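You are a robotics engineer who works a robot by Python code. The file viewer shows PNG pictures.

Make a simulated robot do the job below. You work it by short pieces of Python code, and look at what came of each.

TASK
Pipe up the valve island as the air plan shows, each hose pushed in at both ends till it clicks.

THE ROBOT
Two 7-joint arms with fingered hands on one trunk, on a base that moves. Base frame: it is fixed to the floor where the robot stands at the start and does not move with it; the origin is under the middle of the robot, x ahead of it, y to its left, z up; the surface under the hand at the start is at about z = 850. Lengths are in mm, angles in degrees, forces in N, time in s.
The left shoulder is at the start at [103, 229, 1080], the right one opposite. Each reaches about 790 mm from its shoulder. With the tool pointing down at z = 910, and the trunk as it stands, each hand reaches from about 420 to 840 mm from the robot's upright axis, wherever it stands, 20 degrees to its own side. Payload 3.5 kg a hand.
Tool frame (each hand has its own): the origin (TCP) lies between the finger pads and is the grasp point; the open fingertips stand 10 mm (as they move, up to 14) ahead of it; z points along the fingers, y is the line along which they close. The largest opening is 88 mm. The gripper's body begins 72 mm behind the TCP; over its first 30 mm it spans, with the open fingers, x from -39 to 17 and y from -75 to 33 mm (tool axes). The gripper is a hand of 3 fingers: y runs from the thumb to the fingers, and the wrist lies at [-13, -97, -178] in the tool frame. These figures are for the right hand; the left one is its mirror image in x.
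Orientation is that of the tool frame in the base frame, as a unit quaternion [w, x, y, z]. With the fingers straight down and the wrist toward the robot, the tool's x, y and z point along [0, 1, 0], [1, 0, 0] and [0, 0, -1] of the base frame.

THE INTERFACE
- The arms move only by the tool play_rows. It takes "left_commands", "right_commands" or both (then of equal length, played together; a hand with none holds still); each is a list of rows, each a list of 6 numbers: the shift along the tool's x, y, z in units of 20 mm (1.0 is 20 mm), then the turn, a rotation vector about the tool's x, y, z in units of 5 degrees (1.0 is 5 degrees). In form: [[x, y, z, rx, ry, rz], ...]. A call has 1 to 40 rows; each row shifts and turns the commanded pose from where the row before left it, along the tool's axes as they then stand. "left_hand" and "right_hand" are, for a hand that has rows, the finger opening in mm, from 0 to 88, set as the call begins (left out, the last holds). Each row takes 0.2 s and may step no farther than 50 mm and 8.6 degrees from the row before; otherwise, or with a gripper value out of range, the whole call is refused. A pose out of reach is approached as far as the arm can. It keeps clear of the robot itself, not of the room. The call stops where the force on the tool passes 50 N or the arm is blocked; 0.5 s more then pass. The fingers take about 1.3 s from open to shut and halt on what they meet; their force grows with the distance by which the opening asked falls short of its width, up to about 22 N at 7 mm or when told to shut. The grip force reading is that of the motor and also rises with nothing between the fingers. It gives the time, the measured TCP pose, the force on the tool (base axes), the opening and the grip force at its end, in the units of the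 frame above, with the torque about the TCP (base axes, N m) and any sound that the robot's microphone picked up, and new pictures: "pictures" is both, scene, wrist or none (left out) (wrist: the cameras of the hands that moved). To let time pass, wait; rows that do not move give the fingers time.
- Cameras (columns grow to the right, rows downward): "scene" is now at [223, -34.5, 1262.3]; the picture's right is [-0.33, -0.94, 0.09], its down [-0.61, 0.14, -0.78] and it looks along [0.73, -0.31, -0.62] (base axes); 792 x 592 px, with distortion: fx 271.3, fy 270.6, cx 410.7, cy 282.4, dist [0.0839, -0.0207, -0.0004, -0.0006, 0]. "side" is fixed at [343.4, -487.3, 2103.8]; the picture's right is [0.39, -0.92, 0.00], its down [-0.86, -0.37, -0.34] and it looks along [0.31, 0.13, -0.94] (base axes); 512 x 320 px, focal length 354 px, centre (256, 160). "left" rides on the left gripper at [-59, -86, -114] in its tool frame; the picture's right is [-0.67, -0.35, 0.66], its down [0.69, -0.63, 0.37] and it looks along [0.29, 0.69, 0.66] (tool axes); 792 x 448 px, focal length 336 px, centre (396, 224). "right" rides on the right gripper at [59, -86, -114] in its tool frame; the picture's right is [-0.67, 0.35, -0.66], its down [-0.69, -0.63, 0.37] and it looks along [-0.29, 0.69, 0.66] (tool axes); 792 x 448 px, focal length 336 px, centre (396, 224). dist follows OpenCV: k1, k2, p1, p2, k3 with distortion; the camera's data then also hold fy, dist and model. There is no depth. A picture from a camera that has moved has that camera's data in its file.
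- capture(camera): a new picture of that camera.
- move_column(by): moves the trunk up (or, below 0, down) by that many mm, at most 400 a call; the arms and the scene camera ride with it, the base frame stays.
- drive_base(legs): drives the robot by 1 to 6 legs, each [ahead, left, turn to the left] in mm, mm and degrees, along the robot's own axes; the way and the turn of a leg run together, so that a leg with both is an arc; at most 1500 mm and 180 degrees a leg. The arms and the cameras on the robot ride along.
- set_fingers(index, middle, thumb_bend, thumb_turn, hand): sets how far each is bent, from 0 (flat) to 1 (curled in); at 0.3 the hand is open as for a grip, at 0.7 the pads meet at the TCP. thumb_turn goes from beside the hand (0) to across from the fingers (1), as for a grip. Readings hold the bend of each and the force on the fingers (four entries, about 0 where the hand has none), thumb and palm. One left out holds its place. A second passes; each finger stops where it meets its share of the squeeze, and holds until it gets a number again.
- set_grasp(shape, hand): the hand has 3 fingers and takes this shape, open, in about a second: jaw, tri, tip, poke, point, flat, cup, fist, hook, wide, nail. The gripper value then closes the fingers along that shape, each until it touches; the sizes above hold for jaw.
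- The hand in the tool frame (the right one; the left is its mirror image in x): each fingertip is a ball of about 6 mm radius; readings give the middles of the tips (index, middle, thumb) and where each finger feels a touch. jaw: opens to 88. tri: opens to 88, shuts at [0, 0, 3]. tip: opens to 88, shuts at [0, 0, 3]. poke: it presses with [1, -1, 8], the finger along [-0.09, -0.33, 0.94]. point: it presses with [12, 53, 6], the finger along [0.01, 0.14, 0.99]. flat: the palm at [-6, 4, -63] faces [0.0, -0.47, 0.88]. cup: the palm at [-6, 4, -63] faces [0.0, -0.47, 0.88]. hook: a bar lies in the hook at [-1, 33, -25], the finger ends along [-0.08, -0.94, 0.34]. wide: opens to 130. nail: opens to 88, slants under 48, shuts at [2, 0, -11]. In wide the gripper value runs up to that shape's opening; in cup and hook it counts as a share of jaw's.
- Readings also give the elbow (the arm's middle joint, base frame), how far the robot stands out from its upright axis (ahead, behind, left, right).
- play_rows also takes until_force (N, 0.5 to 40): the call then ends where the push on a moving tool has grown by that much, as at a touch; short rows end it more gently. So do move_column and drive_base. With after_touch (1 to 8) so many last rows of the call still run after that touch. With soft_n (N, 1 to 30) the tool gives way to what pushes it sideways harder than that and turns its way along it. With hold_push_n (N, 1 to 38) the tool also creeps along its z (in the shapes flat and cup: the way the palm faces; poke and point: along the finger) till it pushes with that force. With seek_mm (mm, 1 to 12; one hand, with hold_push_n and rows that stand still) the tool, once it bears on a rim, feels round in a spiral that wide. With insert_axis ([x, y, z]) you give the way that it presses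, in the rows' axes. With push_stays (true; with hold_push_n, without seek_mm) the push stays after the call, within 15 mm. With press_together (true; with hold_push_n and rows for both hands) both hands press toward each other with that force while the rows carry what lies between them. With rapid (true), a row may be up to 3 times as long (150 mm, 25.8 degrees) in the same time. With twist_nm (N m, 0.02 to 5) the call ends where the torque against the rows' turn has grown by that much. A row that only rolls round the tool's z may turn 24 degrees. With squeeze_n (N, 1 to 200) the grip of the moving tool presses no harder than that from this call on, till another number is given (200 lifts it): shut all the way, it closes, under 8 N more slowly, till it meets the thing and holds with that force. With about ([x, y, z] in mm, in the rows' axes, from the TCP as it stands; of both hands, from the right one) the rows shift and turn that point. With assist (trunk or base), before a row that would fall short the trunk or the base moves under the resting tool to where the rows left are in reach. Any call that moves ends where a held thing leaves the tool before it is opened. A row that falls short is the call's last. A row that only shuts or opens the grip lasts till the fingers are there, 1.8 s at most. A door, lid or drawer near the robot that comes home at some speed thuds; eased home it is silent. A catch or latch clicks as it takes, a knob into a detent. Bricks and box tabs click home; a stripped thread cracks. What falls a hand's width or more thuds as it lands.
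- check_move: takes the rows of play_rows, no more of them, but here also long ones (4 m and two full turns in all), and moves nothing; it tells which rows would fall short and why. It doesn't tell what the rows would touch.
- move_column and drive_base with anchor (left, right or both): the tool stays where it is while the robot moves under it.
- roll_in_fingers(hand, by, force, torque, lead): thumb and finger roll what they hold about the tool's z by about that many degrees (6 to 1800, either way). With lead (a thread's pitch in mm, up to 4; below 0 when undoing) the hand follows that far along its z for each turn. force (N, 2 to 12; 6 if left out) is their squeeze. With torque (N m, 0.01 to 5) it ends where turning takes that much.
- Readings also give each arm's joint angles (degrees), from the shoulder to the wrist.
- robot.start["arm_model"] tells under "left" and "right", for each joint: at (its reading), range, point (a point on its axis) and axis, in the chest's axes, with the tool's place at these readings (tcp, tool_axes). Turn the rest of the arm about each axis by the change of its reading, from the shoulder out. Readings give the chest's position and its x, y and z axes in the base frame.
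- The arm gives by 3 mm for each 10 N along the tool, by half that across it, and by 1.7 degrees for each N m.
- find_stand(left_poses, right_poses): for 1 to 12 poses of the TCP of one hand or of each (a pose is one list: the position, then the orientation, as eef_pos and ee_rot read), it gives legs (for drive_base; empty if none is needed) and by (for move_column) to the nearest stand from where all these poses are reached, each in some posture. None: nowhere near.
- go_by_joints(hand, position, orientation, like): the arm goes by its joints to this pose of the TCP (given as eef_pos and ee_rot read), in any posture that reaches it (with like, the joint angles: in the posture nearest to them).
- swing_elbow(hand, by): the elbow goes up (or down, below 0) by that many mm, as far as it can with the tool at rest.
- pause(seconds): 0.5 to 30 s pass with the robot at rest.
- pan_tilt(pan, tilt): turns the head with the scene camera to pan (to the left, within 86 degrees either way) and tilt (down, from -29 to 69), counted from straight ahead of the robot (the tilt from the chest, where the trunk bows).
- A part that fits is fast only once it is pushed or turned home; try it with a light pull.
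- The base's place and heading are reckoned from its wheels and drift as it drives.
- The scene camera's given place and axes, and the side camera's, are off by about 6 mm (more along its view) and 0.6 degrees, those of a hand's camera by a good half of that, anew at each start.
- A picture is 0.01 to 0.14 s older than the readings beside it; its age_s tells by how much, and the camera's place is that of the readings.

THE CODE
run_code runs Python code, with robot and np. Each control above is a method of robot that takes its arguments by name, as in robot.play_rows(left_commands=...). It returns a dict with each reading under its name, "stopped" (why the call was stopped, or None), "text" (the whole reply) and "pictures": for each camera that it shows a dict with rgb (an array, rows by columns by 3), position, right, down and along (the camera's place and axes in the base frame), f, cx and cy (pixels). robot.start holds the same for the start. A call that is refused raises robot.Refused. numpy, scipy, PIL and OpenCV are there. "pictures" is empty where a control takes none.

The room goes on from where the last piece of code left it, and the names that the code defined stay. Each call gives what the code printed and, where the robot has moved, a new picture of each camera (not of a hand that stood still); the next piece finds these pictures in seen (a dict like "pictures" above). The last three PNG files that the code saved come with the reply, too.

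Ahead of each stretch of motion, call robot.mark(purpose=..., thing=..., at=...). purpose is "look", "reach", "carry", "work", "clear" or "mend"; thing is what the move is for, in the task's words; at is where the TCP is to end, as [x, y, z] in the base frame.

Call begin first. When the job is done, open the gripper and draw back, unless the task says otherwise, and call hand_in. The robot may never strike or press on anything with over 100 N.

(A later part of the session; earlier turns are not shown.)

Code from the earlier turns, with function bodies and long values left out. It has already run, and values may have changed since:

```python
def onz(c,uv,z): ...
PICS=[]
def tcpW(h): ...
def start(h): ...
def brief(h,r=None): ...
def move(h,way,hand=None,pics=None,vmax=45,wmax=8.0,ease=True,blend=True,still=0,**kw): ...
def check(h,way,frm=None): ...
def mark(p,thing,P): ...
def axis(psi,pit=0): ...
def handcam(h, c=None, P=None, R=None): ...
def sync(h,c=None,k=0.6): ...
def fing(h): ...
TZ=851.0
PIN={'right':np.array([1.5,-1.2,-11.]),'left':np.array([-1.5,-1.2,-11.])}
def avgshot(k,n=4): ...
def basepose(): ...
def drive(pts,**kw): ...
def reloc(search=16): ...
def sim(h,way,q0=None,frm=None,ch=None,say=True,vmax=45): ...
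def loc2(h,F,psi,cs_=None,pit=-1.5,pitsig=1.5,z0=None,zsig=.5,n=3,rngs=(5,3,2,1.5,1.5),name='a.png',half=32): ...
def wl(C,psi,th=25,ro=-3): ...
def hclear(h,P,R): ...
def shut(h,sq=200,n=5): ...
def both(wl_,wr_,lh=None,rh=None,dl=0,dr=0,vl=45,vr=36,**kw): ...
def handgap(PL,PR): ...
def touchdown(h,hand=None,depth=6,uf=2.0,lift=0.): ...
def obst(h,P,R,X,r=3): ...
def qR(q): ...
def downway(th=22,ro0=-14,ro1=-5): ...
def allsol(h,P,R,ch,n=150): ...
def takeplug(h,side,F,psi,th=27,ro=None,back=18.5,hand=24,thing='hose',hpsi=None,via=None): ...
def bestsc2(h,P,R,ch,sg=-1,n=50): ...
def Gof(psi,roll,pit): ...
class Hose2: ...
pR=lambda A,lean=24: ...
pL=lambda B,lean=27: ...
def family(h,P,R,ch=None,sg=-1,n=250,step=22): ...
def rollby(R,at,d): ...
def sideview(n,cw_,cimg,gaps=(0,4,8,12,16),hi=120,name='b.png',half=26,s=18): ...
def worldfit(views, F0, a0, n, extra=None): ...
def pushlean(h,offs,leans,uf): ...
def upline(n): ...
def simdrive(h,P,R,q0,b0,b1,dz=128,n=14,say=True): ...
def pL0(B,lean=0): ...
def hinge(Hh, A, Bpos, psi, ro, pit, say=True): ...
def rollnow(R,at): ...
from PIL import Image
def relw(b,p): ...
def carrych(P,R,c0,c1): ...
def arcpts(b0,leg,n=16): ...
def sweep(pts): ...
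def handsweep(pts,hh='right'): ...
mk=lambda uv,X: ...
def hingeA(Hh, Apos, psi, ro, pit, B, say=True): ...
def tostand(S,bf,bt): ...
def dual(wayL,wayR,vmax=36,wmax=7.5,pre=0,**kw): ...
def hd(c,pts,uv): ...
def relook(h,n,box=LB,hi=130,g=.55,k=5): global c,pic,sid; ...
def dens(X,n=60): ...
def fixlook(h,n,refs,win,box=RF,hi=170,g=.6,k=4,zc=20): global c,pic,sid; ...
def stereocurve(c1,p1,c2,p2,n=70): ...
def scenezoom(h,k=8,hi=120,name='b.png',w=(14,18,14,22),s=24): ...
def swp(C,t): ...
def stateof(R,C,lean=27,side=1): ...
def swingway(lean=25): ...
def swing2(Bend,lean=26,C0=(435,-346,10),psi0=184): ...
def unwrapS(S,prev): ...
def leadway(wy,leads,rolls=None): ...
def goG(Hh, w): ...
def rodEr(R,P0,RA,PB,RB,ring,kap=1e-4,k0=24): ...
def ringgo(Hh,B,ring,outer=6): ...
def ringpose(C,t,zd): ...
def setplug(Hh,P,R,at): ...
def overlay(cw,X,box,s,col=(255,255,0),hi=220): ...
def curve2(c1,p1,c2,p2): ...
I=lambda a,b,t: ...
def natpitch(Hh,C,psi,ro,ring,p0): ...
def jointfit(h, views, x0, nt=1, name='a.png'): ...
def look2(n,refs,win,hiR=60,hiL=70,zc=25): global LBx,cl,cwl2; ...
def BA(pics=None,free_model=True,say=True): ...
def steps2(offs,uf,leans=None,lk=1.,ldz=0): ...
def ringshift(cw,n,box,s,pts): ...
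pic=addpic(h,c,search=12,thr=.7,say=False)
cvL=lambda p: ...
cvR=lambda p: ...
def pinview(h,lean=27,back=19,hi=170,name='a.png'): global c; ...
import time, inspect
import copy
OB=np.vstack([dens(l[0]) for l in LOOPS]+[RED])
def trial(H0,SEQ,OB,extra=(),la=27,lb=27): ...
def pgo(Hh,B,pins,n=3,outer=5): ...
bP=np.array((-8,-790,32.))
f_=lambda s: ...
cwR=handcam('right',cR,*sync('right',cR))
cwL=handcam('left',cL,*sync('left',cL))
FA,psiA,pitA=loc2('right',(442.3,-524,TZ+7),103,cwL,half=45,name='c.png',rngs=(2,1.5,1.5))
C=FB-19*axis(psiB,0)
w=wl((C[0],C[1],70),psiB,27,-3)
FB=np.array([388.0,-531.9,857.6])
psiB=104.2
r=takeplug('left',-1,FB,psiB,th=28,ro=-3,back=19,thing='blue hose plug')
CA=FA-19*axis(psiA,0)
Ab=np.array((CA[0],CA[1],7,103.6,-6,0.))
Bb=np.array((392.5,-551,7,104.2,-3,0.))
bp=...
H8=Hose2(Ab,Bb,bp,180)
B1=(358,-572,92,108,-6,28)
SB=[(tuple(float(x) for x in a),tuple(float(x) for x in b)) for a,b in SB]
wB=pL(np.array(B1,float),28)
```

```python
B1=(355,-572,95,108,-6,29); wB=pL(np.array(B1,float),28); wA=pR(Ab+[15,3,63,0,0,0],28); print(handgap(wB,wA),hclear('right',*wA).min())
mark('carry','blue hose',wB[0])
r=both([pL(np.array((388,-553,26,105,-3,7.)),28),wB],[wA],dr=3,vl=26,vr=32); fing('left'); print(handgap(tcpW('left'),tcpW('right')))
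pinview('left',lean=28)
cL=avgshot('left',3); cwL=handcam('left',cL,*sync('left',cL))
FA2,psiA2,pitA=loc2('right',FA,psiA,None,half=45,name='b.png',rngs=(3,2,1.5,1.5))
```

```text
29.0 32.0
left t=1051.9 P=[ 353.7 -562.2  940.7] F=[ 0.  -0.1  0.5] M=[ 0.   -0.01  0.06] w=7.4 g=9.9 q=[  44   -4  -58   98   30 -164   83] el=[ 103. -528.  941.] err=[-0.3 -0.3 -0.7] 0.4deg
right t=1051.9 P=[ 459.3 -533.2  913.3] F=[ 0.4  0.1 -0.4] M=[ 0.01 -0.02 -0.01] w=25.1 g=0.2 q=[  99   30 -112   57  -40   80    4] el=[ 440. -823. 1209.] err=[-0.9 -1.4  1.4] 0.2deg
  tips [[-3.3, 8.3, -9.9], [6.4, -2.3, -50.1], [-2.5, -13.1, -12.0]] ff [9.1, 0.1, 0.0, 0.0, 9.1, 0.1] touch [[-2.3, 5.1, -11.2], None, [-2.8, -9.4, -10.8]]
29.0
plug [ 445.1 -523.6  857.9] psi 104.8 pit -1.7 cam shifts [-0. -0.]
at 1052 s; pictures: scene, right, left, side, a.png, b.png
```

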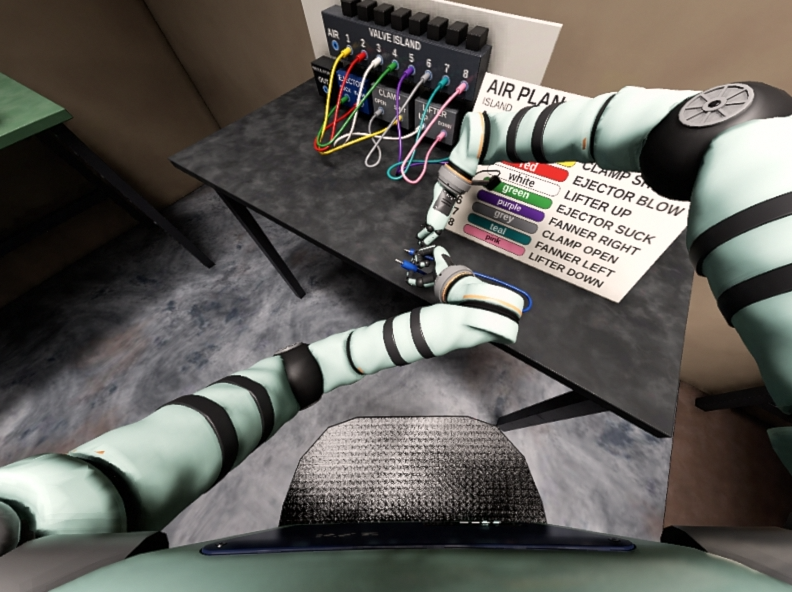

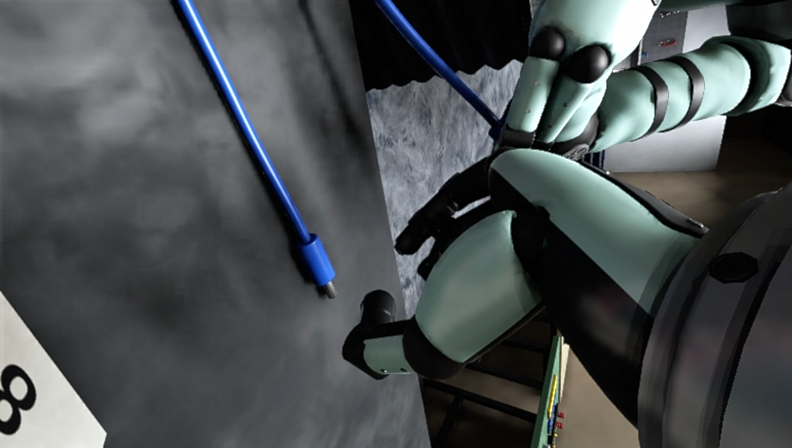

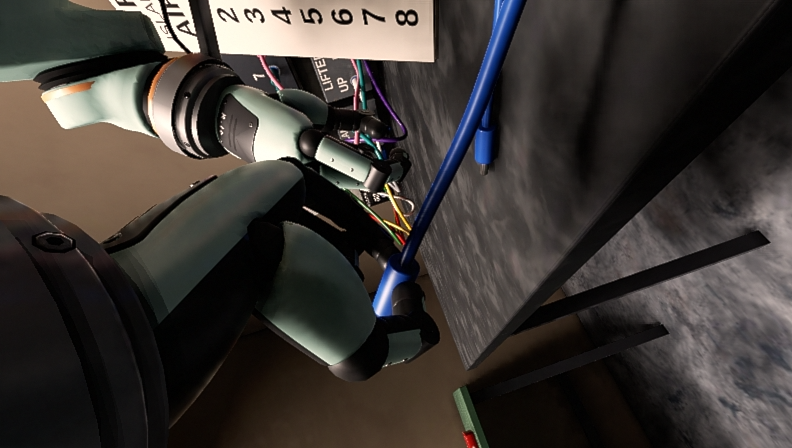

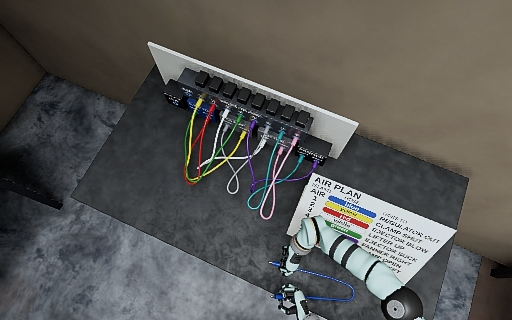

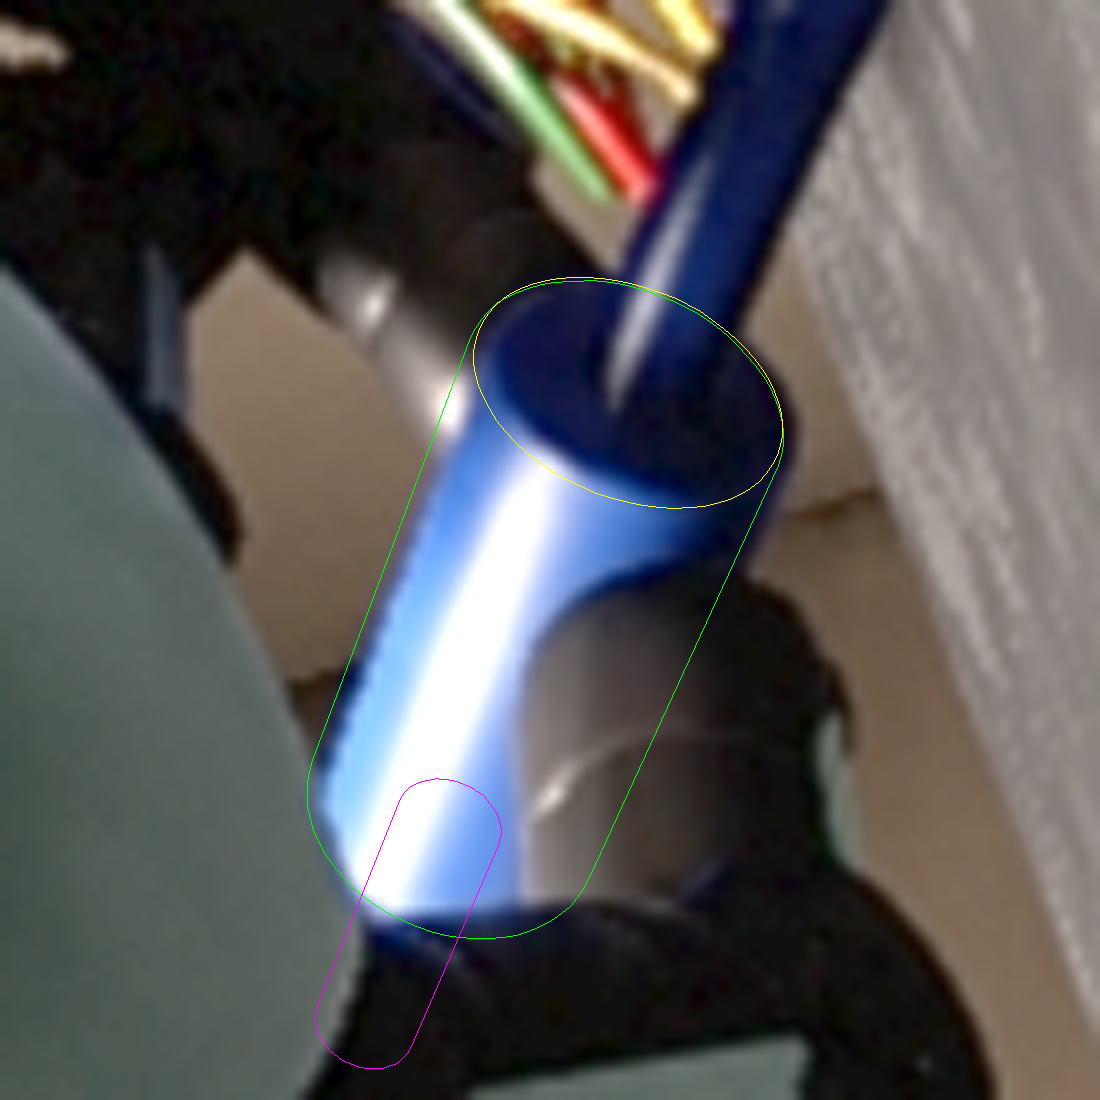

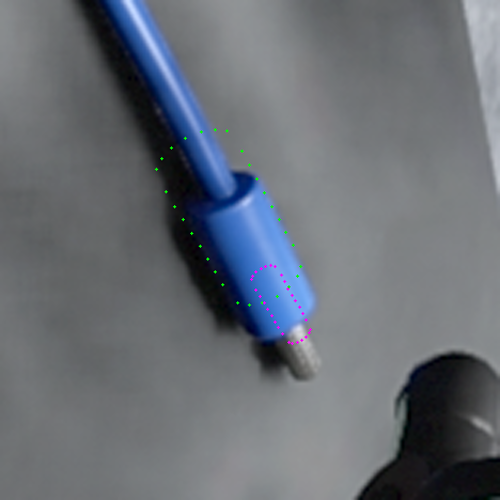

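```python
cwR=loc2.cw; T_=onz(cwR,(333,294),TZ+7); Rr0=onz(cwR,(308,240),TZ+7); print(T_.round(1),Rr0.round(1),onz(cwL,(484,173),TZ+7).round(1))
d_=T_-Rr0; ps=np.degrees(np.arctan2(d_[1],d_[0])); FA,psiA,pitA=loc2('right',T_-14*axis(ps,0),ps,cwL,half=45,name='b.png',rngs=(3,2,1.5,1.5))
CA=FA-19*axis(psiA,0); Ab=np.array((CA[0],CA[1],7,psiA,-6,0.)); print(Ab.round(1),hclear('right',*pR(Ab,28)),[handgap(start('left'),pR(Ab+[0,0,z,0,0,0],28)) for z in (0,25)], 'card corner',onz(cwR,(106,433),TZ+1).round(),onz(cwL,(434,61),TZ+1).round())
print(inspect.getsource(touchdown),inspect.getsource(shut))
```

```text
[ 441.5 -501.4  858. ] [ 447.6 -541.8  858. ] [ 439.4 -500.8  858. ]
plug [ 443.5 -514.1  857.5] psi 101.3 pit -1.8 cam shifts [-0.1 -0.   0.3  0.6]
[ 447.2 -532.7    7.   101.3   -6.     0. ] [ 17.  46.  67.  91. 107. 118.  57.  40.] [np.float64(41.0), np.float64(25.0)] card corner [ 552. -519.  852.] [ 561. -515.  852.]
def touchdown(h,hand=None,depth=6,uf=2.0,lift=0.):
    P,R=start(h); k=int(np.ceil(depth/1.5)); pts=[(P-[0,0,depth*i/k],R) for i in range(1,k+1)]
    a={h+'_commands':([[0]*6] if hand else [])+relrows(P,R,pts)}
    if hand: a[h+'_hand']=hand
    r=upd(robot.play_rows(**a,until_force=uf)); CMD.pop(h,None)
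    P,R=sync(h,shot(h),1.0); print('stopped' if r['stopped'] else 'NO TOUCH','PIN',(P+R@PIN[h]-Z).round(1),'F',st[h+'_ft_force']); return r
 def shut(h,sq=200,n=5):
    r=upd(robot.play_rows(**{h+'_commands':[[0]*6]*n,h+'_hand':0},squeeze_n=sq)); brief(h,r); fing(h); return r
at 1052 s; pictures: b.png
```

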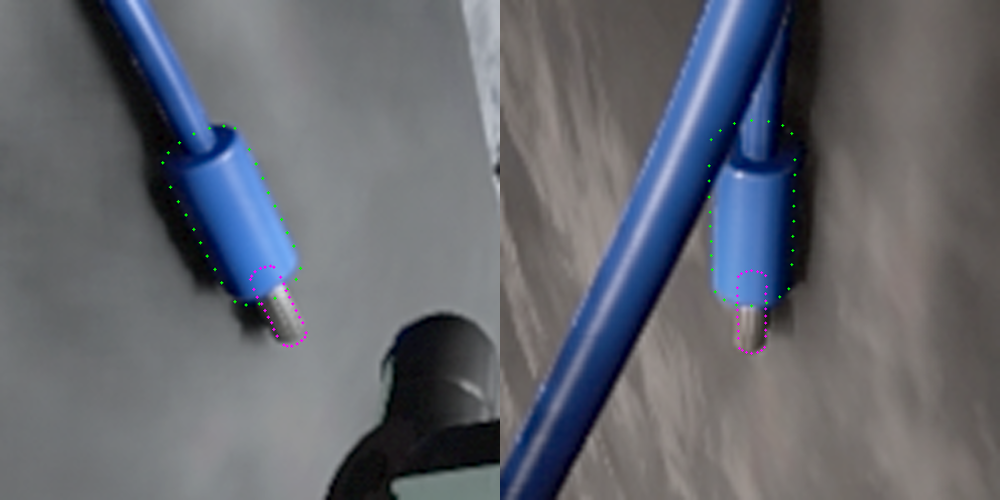

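```python
print(hclear('right',*pR(np.r_[Ab[:4],-1,0],27)))
r=takeplug('right',1,FA,100.8,th=27,ro=-1,back=19,thing='blue hose plug')
if r is not None: pinview('right',lean=27)
```

```text
[  9.  38.  59.  86. 104. 116.  54.  26.]
right t=1053.0 P=[ 444.7 -526.5  852.5] F=[-1.   0.7  0. ] M=[-0.03  0.   -0.02] w=25.1 g=0.0 q=[  91   23 -112   48  -39   82    3] el=[ 427. -806. 1155.] err=[-0.1  0.2  0.1] 0.3deg
   left_touch : [[-2.2, 5.5, -10.8], None, [-3.0, -8.5, -11.9]]
   right joints allow a turn about the tool's z of : [140.0, -130.0]
off [ 0.2  0.1 -0.3]
stopped PIN [ 447.4 -533.3    6.2] F [0.6, -0.1, 0.0]
right t=1056.7 P=[ 444.8 -526.2  849.1] F=[-0.1 -0.3  1.7] M=[-0.01 -0.02 -0.02] w=8.2 g=12.3 q=[  91   22 -112   47  -39   82    2] el=[ 425. -805. 1154.] err=[-0.4  1.   1. ] 0.0deg
   left_mean force : [-0.02, 0.04, -0.34]
   left_touch : [[-2.8, 5.7, -9.4], None, [-1.9, -8.9, -11.5]]
   right_mean force : [-0.03, -0.16, 0.79]
   right_touch : [[4.8, 5.5, -8.7], None, [3.4, -8.1, -10.6]]
   right joints allow a turn about the tool's z of : [140.0, -120.0]
  tips [[4.1, 8.7, -9.6], [-7.2, -2.9, -48.9], [2.6, -13.2, -11.6]] ff [11.3, 0.0, 0.0, 0.0, 9.4, 0.1] touch [[4.8, 5.5, -8.7], None, [3.4, -8.1, -10.6]]
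at 1057 s; pictures: scene, right, side, a.png
```

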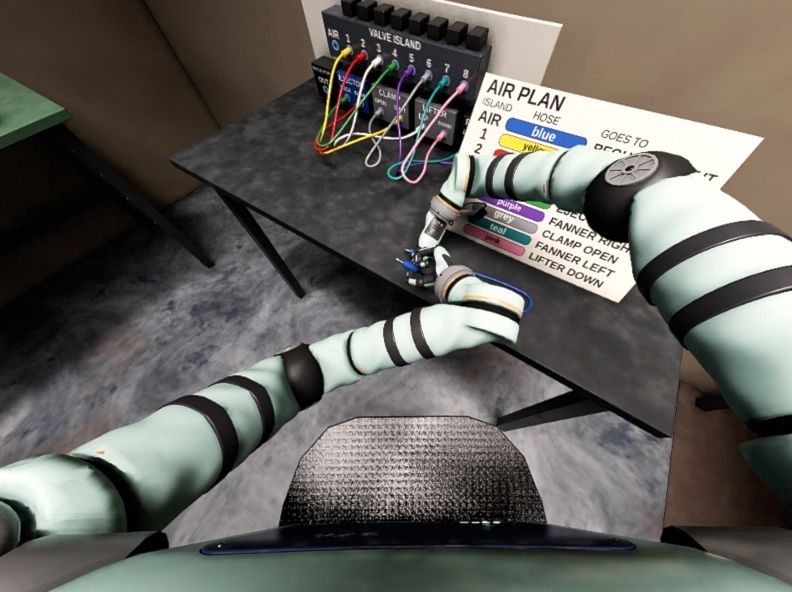

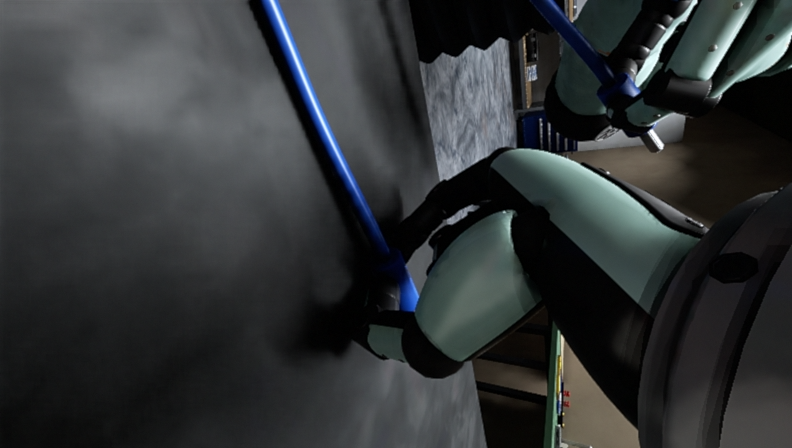

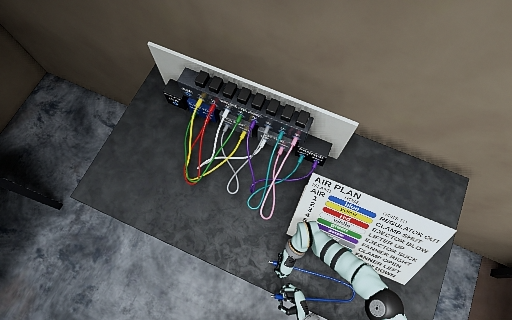

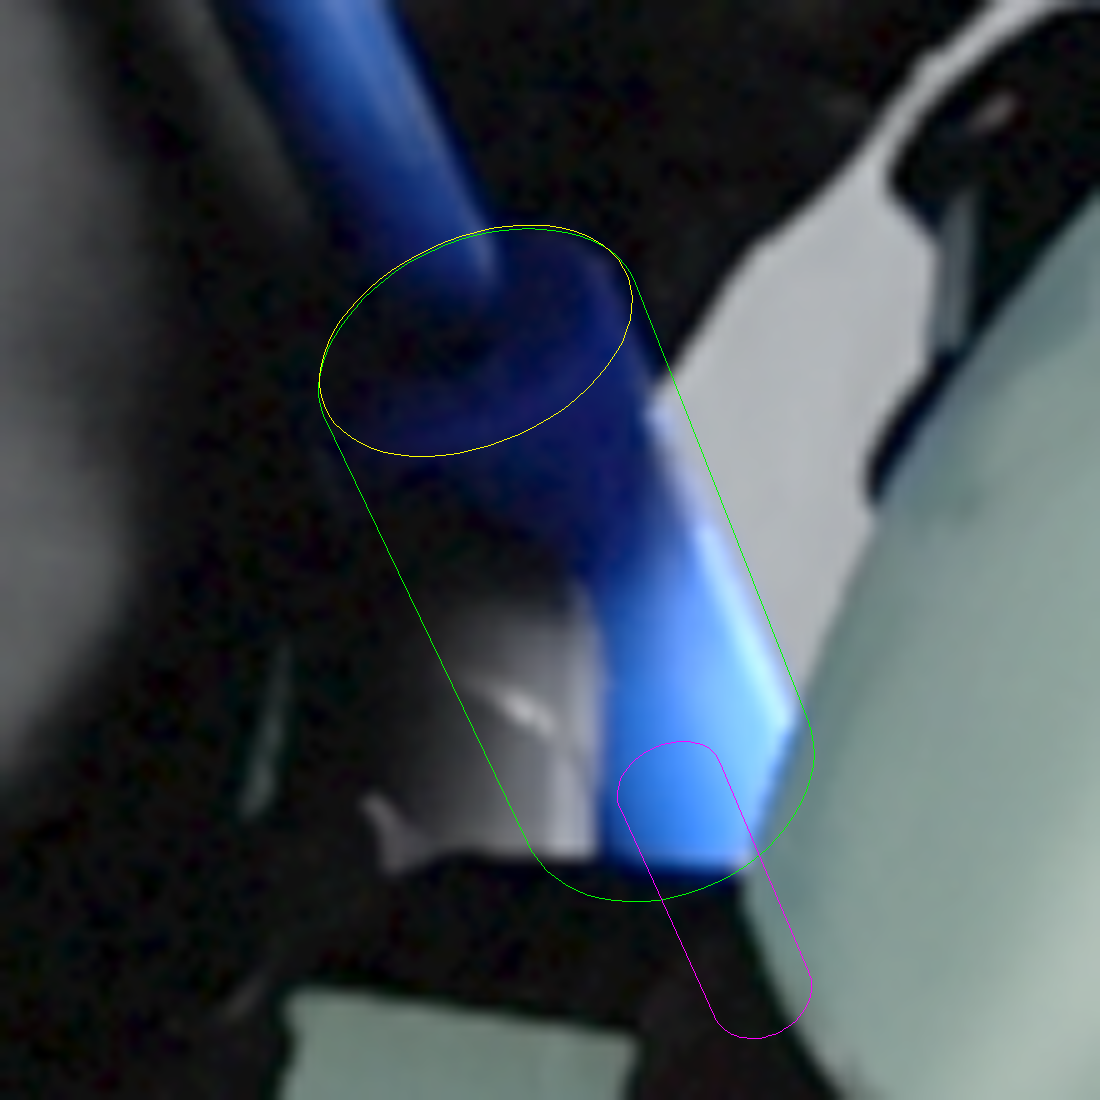

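```python
Ab=np.array((447.4,-533.3,7,100.8,-1,0.)); H9=copy.deepcopy(H8); H9.go(Ab,B1)
SB=[((445,-528,18,97,-1,3),(358,-552,185,98,-12,47)),((447,-503,68,84,0,4),(358,-520,300,88,-16,63)),((485,-505,138,60,3,2),(395,-478,380,70,-16,67)),(tuple(tostand((595,-62,190,-3,3,0),(0,0,0),bP).round()),tuple(tostand((555,35,430,10,-16,67),(0,0,0),bP).round()))]
SB=[(tuple(float(x) for x in a),tuple(float(x) for x in b)) for a,b in SB]
Hh=trial(H9,SB,OB,la=27,lb=28)
wL=[pL(np.array(b),28) for a,b in SB]; wR=[pR(np.array(a),27) for a,b in SB]
print([hclear('right',*w).min() for w in wR]); sim('left',wL); sim('right',wR); print(check('left',wL),check('right',wR))
import os; os.remove('a.png')
```

```text
(445.0, -528.0, 18.0, 97.0, -1.0, 3.0) (358.0, -552.0, 185.0, 98.0, -12.0, 47.0) mA [  1.  -3. -13.] mB [-0. -3. -8.] apex [ 331. -746.    6.] zmin 2 loop gap 211.0 hands 94.0 obstR 165.0
(447.0, -503.0, 68.0, 84.0, 0.0, 4.0) (358.0, -520.0, 300.0, 88.0, -16.0, 63.0) mA [  3.   4. -14.] mB [-0.  5. -8.] apex [ 279. -675.  102.] zmin 65 loop gap 186.0 hands 120.0 obstR 154.0
(485.0, -505.0, 138.0, 60.0, 3.0, 2.0) (395.0, -478.0, 380.0, 70.0, -16.0, 67.0) mA [  4.   3. -15.] mB [ -1.   8. -10.] apex [ 261. -585.  183.] zmin 137 loop gap 177.0 hands 133.0 obstR 171.0
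(529.0, -527.0, 190.0, 29.0, 3.0, 0.0) (444.0, -466.0, 430.0, 42.0, -16.0, 67.0) mA [  3.   1. -13.] mB [-1.  5. -9.] apex [ 285. -502.  224.] zmin 190 loop gap 197.0 hands 132.0 obstR 191.0
[np.float64(19.0), np.float64(59.0), np.float64(94.0), np.float64(97.0)]
0 q [  49    3  -60  110    8 -146   45] minscore 5 lim 5 arm 157 hand 100 body 87
1 q [  52    9  -50  126   -5 -121    4] minscore 18 lim 18 arm 185 hand 167 body 106
2 q [ 50   6 -23 128   7 -88 -35] minscore 15 lim 15 arm 213 hand 247 body 118
3 q [ 57   8  -3 116  50 -73 -64] minscore 18 lim 18 arm 206 hand 298 body 137
0 q [  87   27 -101   51  -47   78    9] minscore 31 lim 31 arm 69 hand 19 body 234
1 q [ 87  32 -89  61 -54  67  32] minscore 37 lim 37 arm 79 hand 39 body 240
2 q [ 93  42 -90  73 -51  50  63] minscore 46 lim 46 arm 100 hand 72 body 250
3 q [ 99  52 -91  86 -78  35 122] minscore 50 lim 50 arm 126 hand 95 body 261
('every row is in reach', 12) ('every row is in reach', 10)
at 1057 s; pictures: scene, side
```

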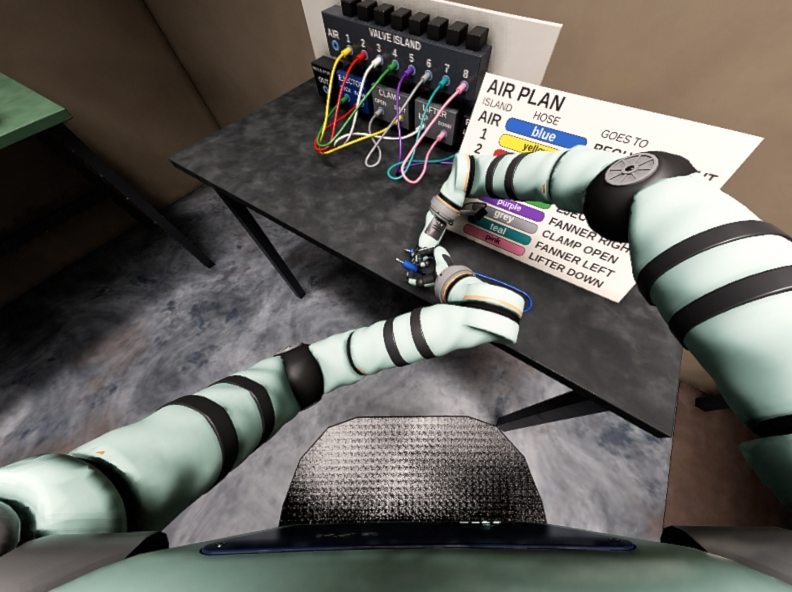

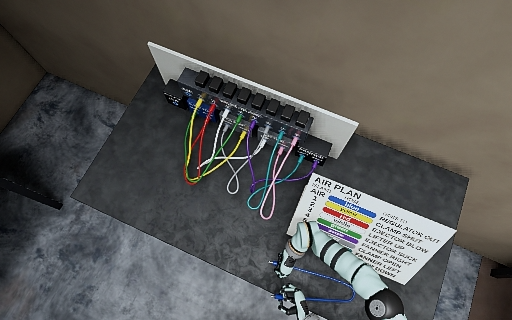

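```python
mark('carry','blue hose',wR[1][0])
r=dual(wL[:2],wR[:2],vmax=28,wmax=6.5)
Image.fromarray(np.hstack([pinview('left',lean=28,name=None),pinview('right',name=None)])[::2,::2]).save('a.png')
```

```text
rows 11
left t=1059.4 P=[ 360.7 -509.7 1151.5] F=[ 0.2  0.1 -0.2] M=[ 0.    0.03 -0.02] w=8.1 g=9.9 q=[  65   19  -60  127   20 -144   32] el=[ 137. -404. 1043.] err=[-1.3  0.  -1.5] 0.4deg
  tips [[-3.4, 7.8, -11.0], [6.4, -2.3, -50.1], [-1.9, -13.2, -12.3]] ff [9.2, 0.0, 0.0, 0.1, 9.2, 0.0] touch [[-2.6, 4.6, -12.0], None, [-3.6, -9.2, -11.0]]
right t=1059.4 P=[ 445.1 -497.4  910.5] F=[ 0.1 -0.5 -0.6] M=[-0.02  0.    0.  ] w=8.2 g=9.8 q=[  96   32 -107   63  -31   61   24] el=[ 446. -834. 1198.] err=[-1.4 -1.4  0.2] 0.2deg
  tips [[3.3, 7.4, -10.7], [-7.3, -1.2, -50.0], [2.6, -13.0, -12.1]] ff [8.3, 0.0, 0.0, 0.0, 8.2, 0.0] touch [[3.1, 5.2, -10.8], None, [2.5, -9.0, -10.6]]
at 1060 s; pictures: scene, right, left, side, a.png
```

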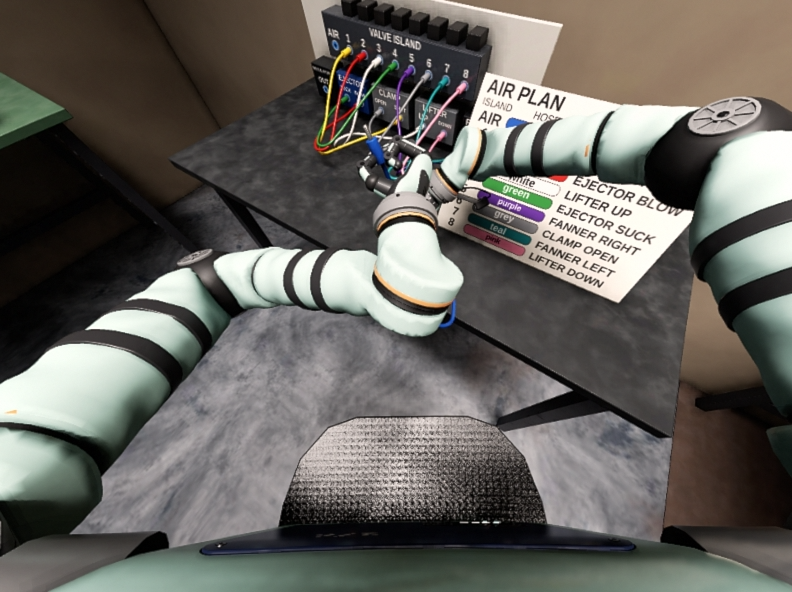

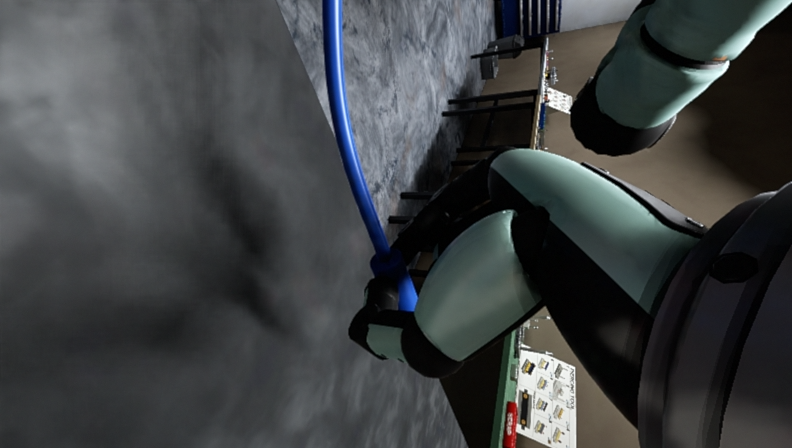

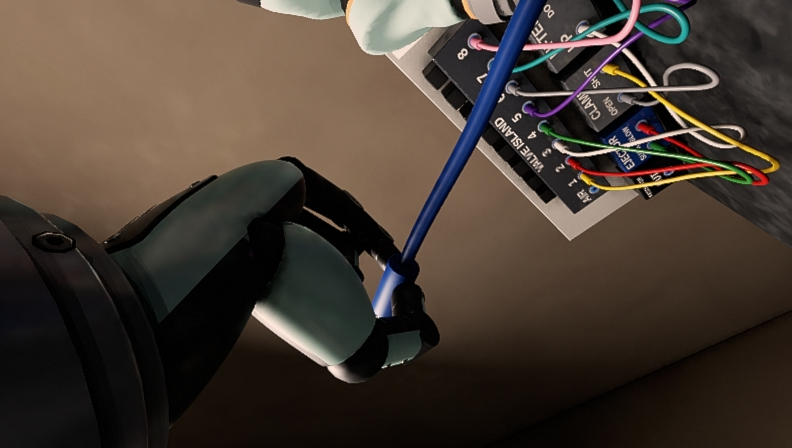

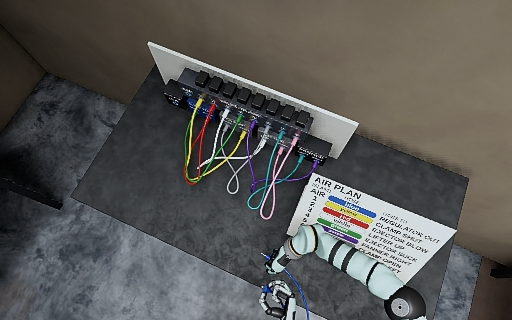

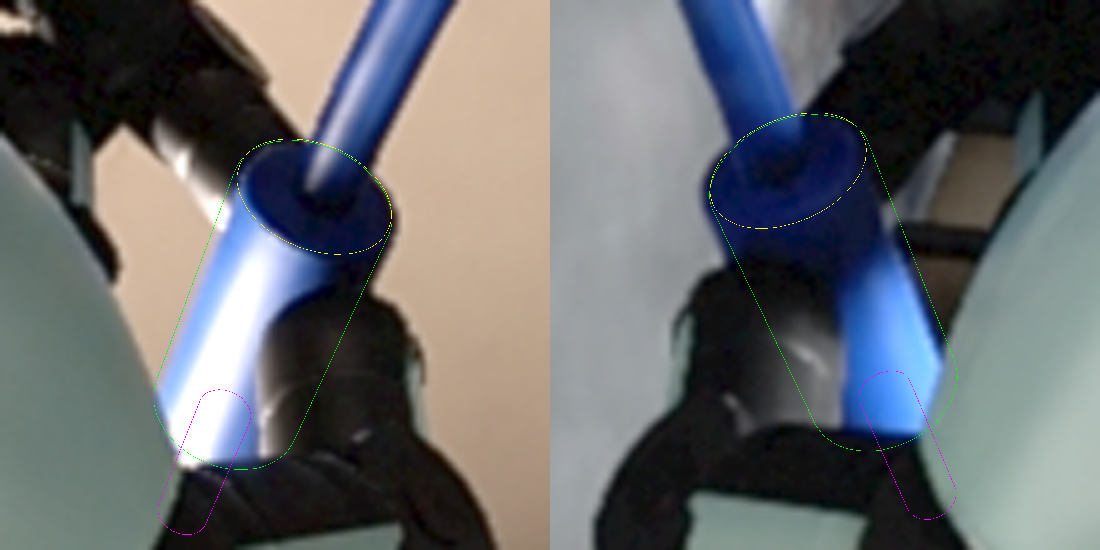

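```python
print(check('left',wL[2:]),check('right',wR[2:])); sim('left',wL[2:]); sim('right',wR[2:])
mark('carry','blue hose',wR[3][0])
r=dual(wL[2:],wR[2:],vmax=30,wmax=6.5)
Image.fromarray(np.hstack([pinview('left',lean=28,name=None),pinview('right',name=None)])[::2,::2]).save('a.png')
bI=np.array((146,42,-1.)); print(tostand(SB[-1][0],basepose(),bI).round())
for path in ([tuple(bI)],[(-10,-330,8),tuple(bI)],[(0,-120,-1),tuple(bI)]): print(path); sweep(path); handsweep(path)
```

```text
('every row is in reach', 6) ('every row is in reach', 7)
0 q [ 64  30 -40 129  18 -99  -2] minscore 14 lim 14 arm 250 hand 247 body 118
1 q [ 61  28 -17 116  46 -60 -46] minscore 17 lim 17 arm 270 hand 298 body 137
0 q [ 93  42 -89  73 -51  51  64] minscore 46 lim 46 arm 103 hand 72 body 245
1 q [ 99  52 -90  86 -79  36 122] minscore 50 lim 50 arm 125 hand 95 body 261
rows 11
left t=1063.2 P=[ 452.2 -464.9 1285.3] F=[-1.   0.5  0.3] M=[ 0.01 -0.01  0.  ] w=7.8 g=9.5 q=[ 86  61 -58 119  18 -42   9] el=[  31. -280. 1220.] err=[-1.9 -3.   1.6] 0.3deg
  tips [[-3.4, 8.5, -9.9], [6.4, -2.3, -50.1], [-1.8, -11.6, -12.4]] ff [9.0, 0.0, 0.1, 0.0, 9.0, 0.0] touch [[-2.1, 5.1, -10.9], None, [-1.4, -8.3, -12.2]]
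right t=1063.2 P=[ 532.1 -522.2 1031.5] F=[0.9 0.1 0.4] M=[-0.03  0.04 -0.03] w=8.0 g=9.5 q=[ 120   45 -125   86  -13   18   84] el=[ 427. -886. 1332.] err=[-1.7  0.3 -0.5] 0.3deg
  tips [[3.3, 7.4, -10.7], [-7.3, -1.2, -50.0], [2.6, -13.0, -12.1]] ff [8.5, 0.0, 0.1, 0.0, 8.7, 0.1] touch [[2.6, 3.9, -11.2], None, [3.0, -8.9, -10.9]]
[743. -26. 190.  -4.   3.   0.]
[(np.float64(146.0), np.float64(42.0), np.float64(-1.0))]
base [151, 158, 163, 166, 167, 167, 164, 160, 153, 143, 131, 117, 102, 85, 66, 41]
left [299, 301, 306, 311, 321, 334, 335, 335, 335, 319, 303, 286, 270, 258, 250, 233]
right [98, 97, 98, 105, 120, 139, 145, 157, 173, 182, 182, 166, 147, 127, 106, 83]
[(527, -526, 17), (536, -465, 45), (549, -405, 104), (566, -346, 163), (586, -288, 221), (610, -232, 278), (638, -177, 333), (669, -124, 386), (704, -73, 439), (741, -24, 491)]
[(-10, -330, 8), (np.float64(146.0), np.float64(42.0), np.float64(-1.0))]
base [151, 158, 165, 171, 176, 181, 185, 188, 190, 192, 193, 193, 191, 189, 186, 182, 182, 175, 167, 159, 151, 142, 134, 125, 116, 106, 97, 87, 77, 66, 54, 41]
left [299, 300, 301, 303, 306, 308, 311, 314, 317, 321, 326, 331, 335, 335, 335, 335, 335, 332, 324, 316, 308, 299, 291, 282, 274, 266, 259, 253, 250, 248, 243, 233]
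right [98, 97, 98, 100, 102, 103, 105, 108, 113, 120, 127, 135, 144, 154, 158, 162, 162, 166, 173, 181, 182, 182, 178, 168, 158, 148, 138, 127, 116, 106, 95, 83]
[(527, -526, 17), (529, -500, 18), (532, -475, 37), (537, -449, 61), (543, -424, 86), (549, -398, 111), (557, -374, 136), (567, -349, 160), (577, -325, 184), (588, -302, 207), (588, -302, 207), (603, -270, 239), (618, -238, 271), (634, -207, 303), (651, -176, 334), (668, -145, 365), (685, -114, 396), (703, -84, 428), (722, -54, 459), (741, -24, 491)]
[(0, -120, -1), (np.float64(146.0), np.float64(42.0), np.float64(-1.0))]
base [151, 164, 176, 187, 196, 203, 210, 214, 217, 217, 216, 213, 209, 203, 196, 184, 184, 175, 165, 156, 146, 137, 127, 118, 108, 99, 89, 80, 70, 60, 51, 41]
left [299, 303, 309, 316, 322, 330, 336, 335, 335, 335, 335, 335, 335, 335, 328, 324, 324, 316, 308, 300, 293, 285, 279, 272, 267, 262, 258, 255, 251, 247, 241, 233]
right [98, 100, 106, 111, 116, 125, 136, 149, 163, 179, 182, 182, 182, 182, 182, 182, 182, 182, 182, 182, 182, 179, 169, 160, 150, 141, 131, 121, 112, 102, 93, 83]
[(527, -526, 17), (525, -487, 29), (525, -448, 64), (528, -409, 102), (533, -370, 140), (541, -332, 177), (551, -294, 215), (563, -257, 252), (578, -221, 288), (595, -186, 323), (595, -186, 323), (611, -168, 341), (628, -150, 359), (644, -132, 377), (660, -114, 395), (676, -96, 414), (693, -78, 433), (709, -60, 452), (725, -42, 471), (741, -24, 491)]
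at 1063 s; pictures: scene, right, left, side, a.png
```

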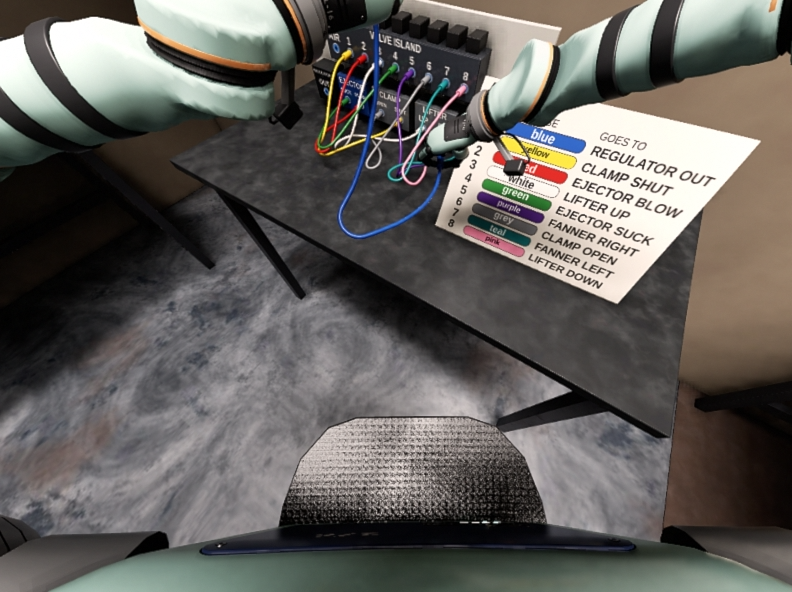

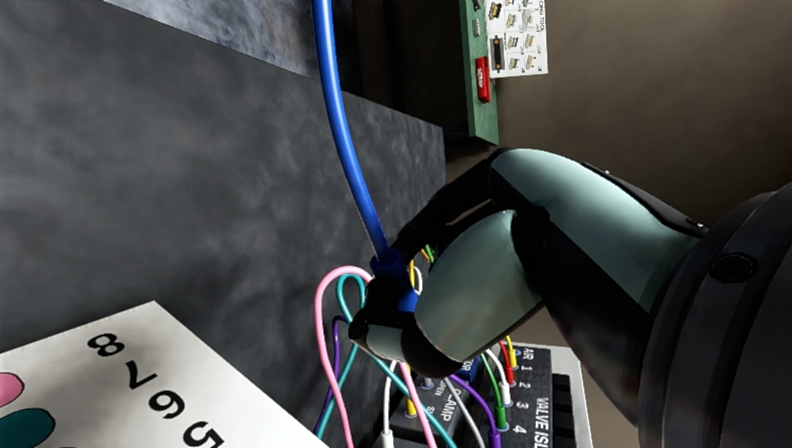

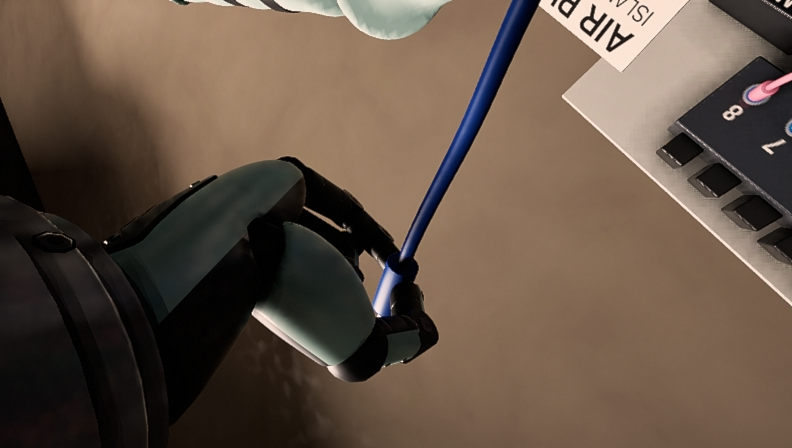

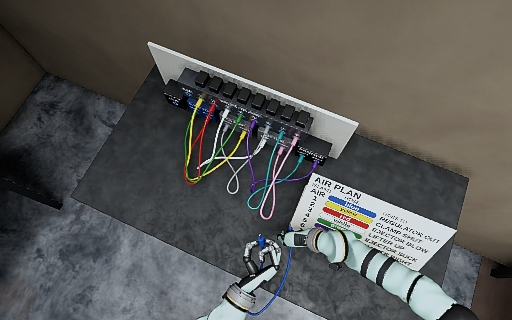

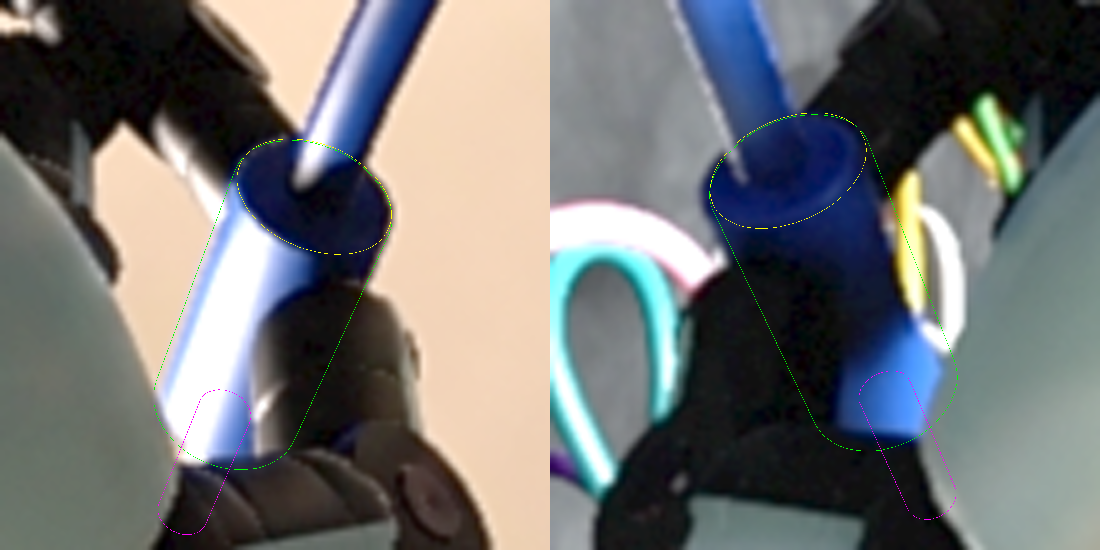

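```python
mark('carry','blue hose',pR(tostand(SB[-1][0],basepose(),bI),27)[0])
r=drive([tuple(bI)]); cwS=reloc(30)
for hh in ('left','right'): brief(hh); fing(hh)
h='right'; lean=26; at=np.array([-np.cos(np.radians(lean)),0,np.sin(np.radians(lean))]); Ft=PIN[h]+19*at
fixlook(h,'AIR',None,None,hi=120,k=6); refA=[i for i,p in enumerate(PICS) if p is pic]; print(refA)
```

```text
legs [[376.5, 774.3, -32.7]]
scene 1 ports; offset [0.1 4.1 2.9] spread [0. 0. 0.] ncc 0.96 {'OUT': ([4.1, 2.9], 0.96, 1.0)}
rms 0.0 panel [ 827.05   -1.04 1027.82  902.8 ] +- [0. 0. 0. 0.] pitch -49.97 stand [ 15.17 -10.76  -0.95] +- [ 3.19 42.62  3.52]
base [139.2  28.1   0.8]
left t=1068.0 P=[ 704.    72.8 1284.7] F=[-0.4  0.2 -0.4] M=[0.01 0.01 0.02] w=7.9 g=9.6 q=[ 86  61 -58 119  18 -42   9] el=[ 436.  450. 1223.]
  tips [[-3.4, 8.5, -9.9], [6.4, -2.3, -50.1], [-1.8, -11.6, -12.4]] ff [9.3, 0.0, 0.0, 0.1, 9.3, 0.0] touch [[-2.0, 5.2, -10.8], None, [-2.4, -8.2, -11.3]]
right t=1068.0 P=[ 741.2  -19.4 1034.2] F=[ 0.  -0.3 -0.9] M=[ 0.03 -0.03  0.01] w=8.0 g=9.5 q=[ 120   45 -125   86  -13   18   84] el=[ 468. -279. 1332.]
  tips [[3.3, 7.4, -10.7], [-7.3, -1.2, -50.0], [2.6, -13.0, -12.1]] ff [8.6, 0.1, 0.1, 0.0, 8.8, 0.0] touch [[2.6, 5.0, -11.1], None, [3.1, -7.8, -10.4]]
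{'AIR': [-0.0, 0.0], 'OUT': [0.0, -0.0]}
cam [ 740.8  -13.2 1032.2] read [ 738.9  -15.6 1034.2] used [ 740.2  -13.9 1032.8]
  tip (est) rel port [-62.6   6.9  14.7] heading -2.9 pitch 1.2
[304]
at 1068 s; pictures: scene, right, left, side, a.png
```

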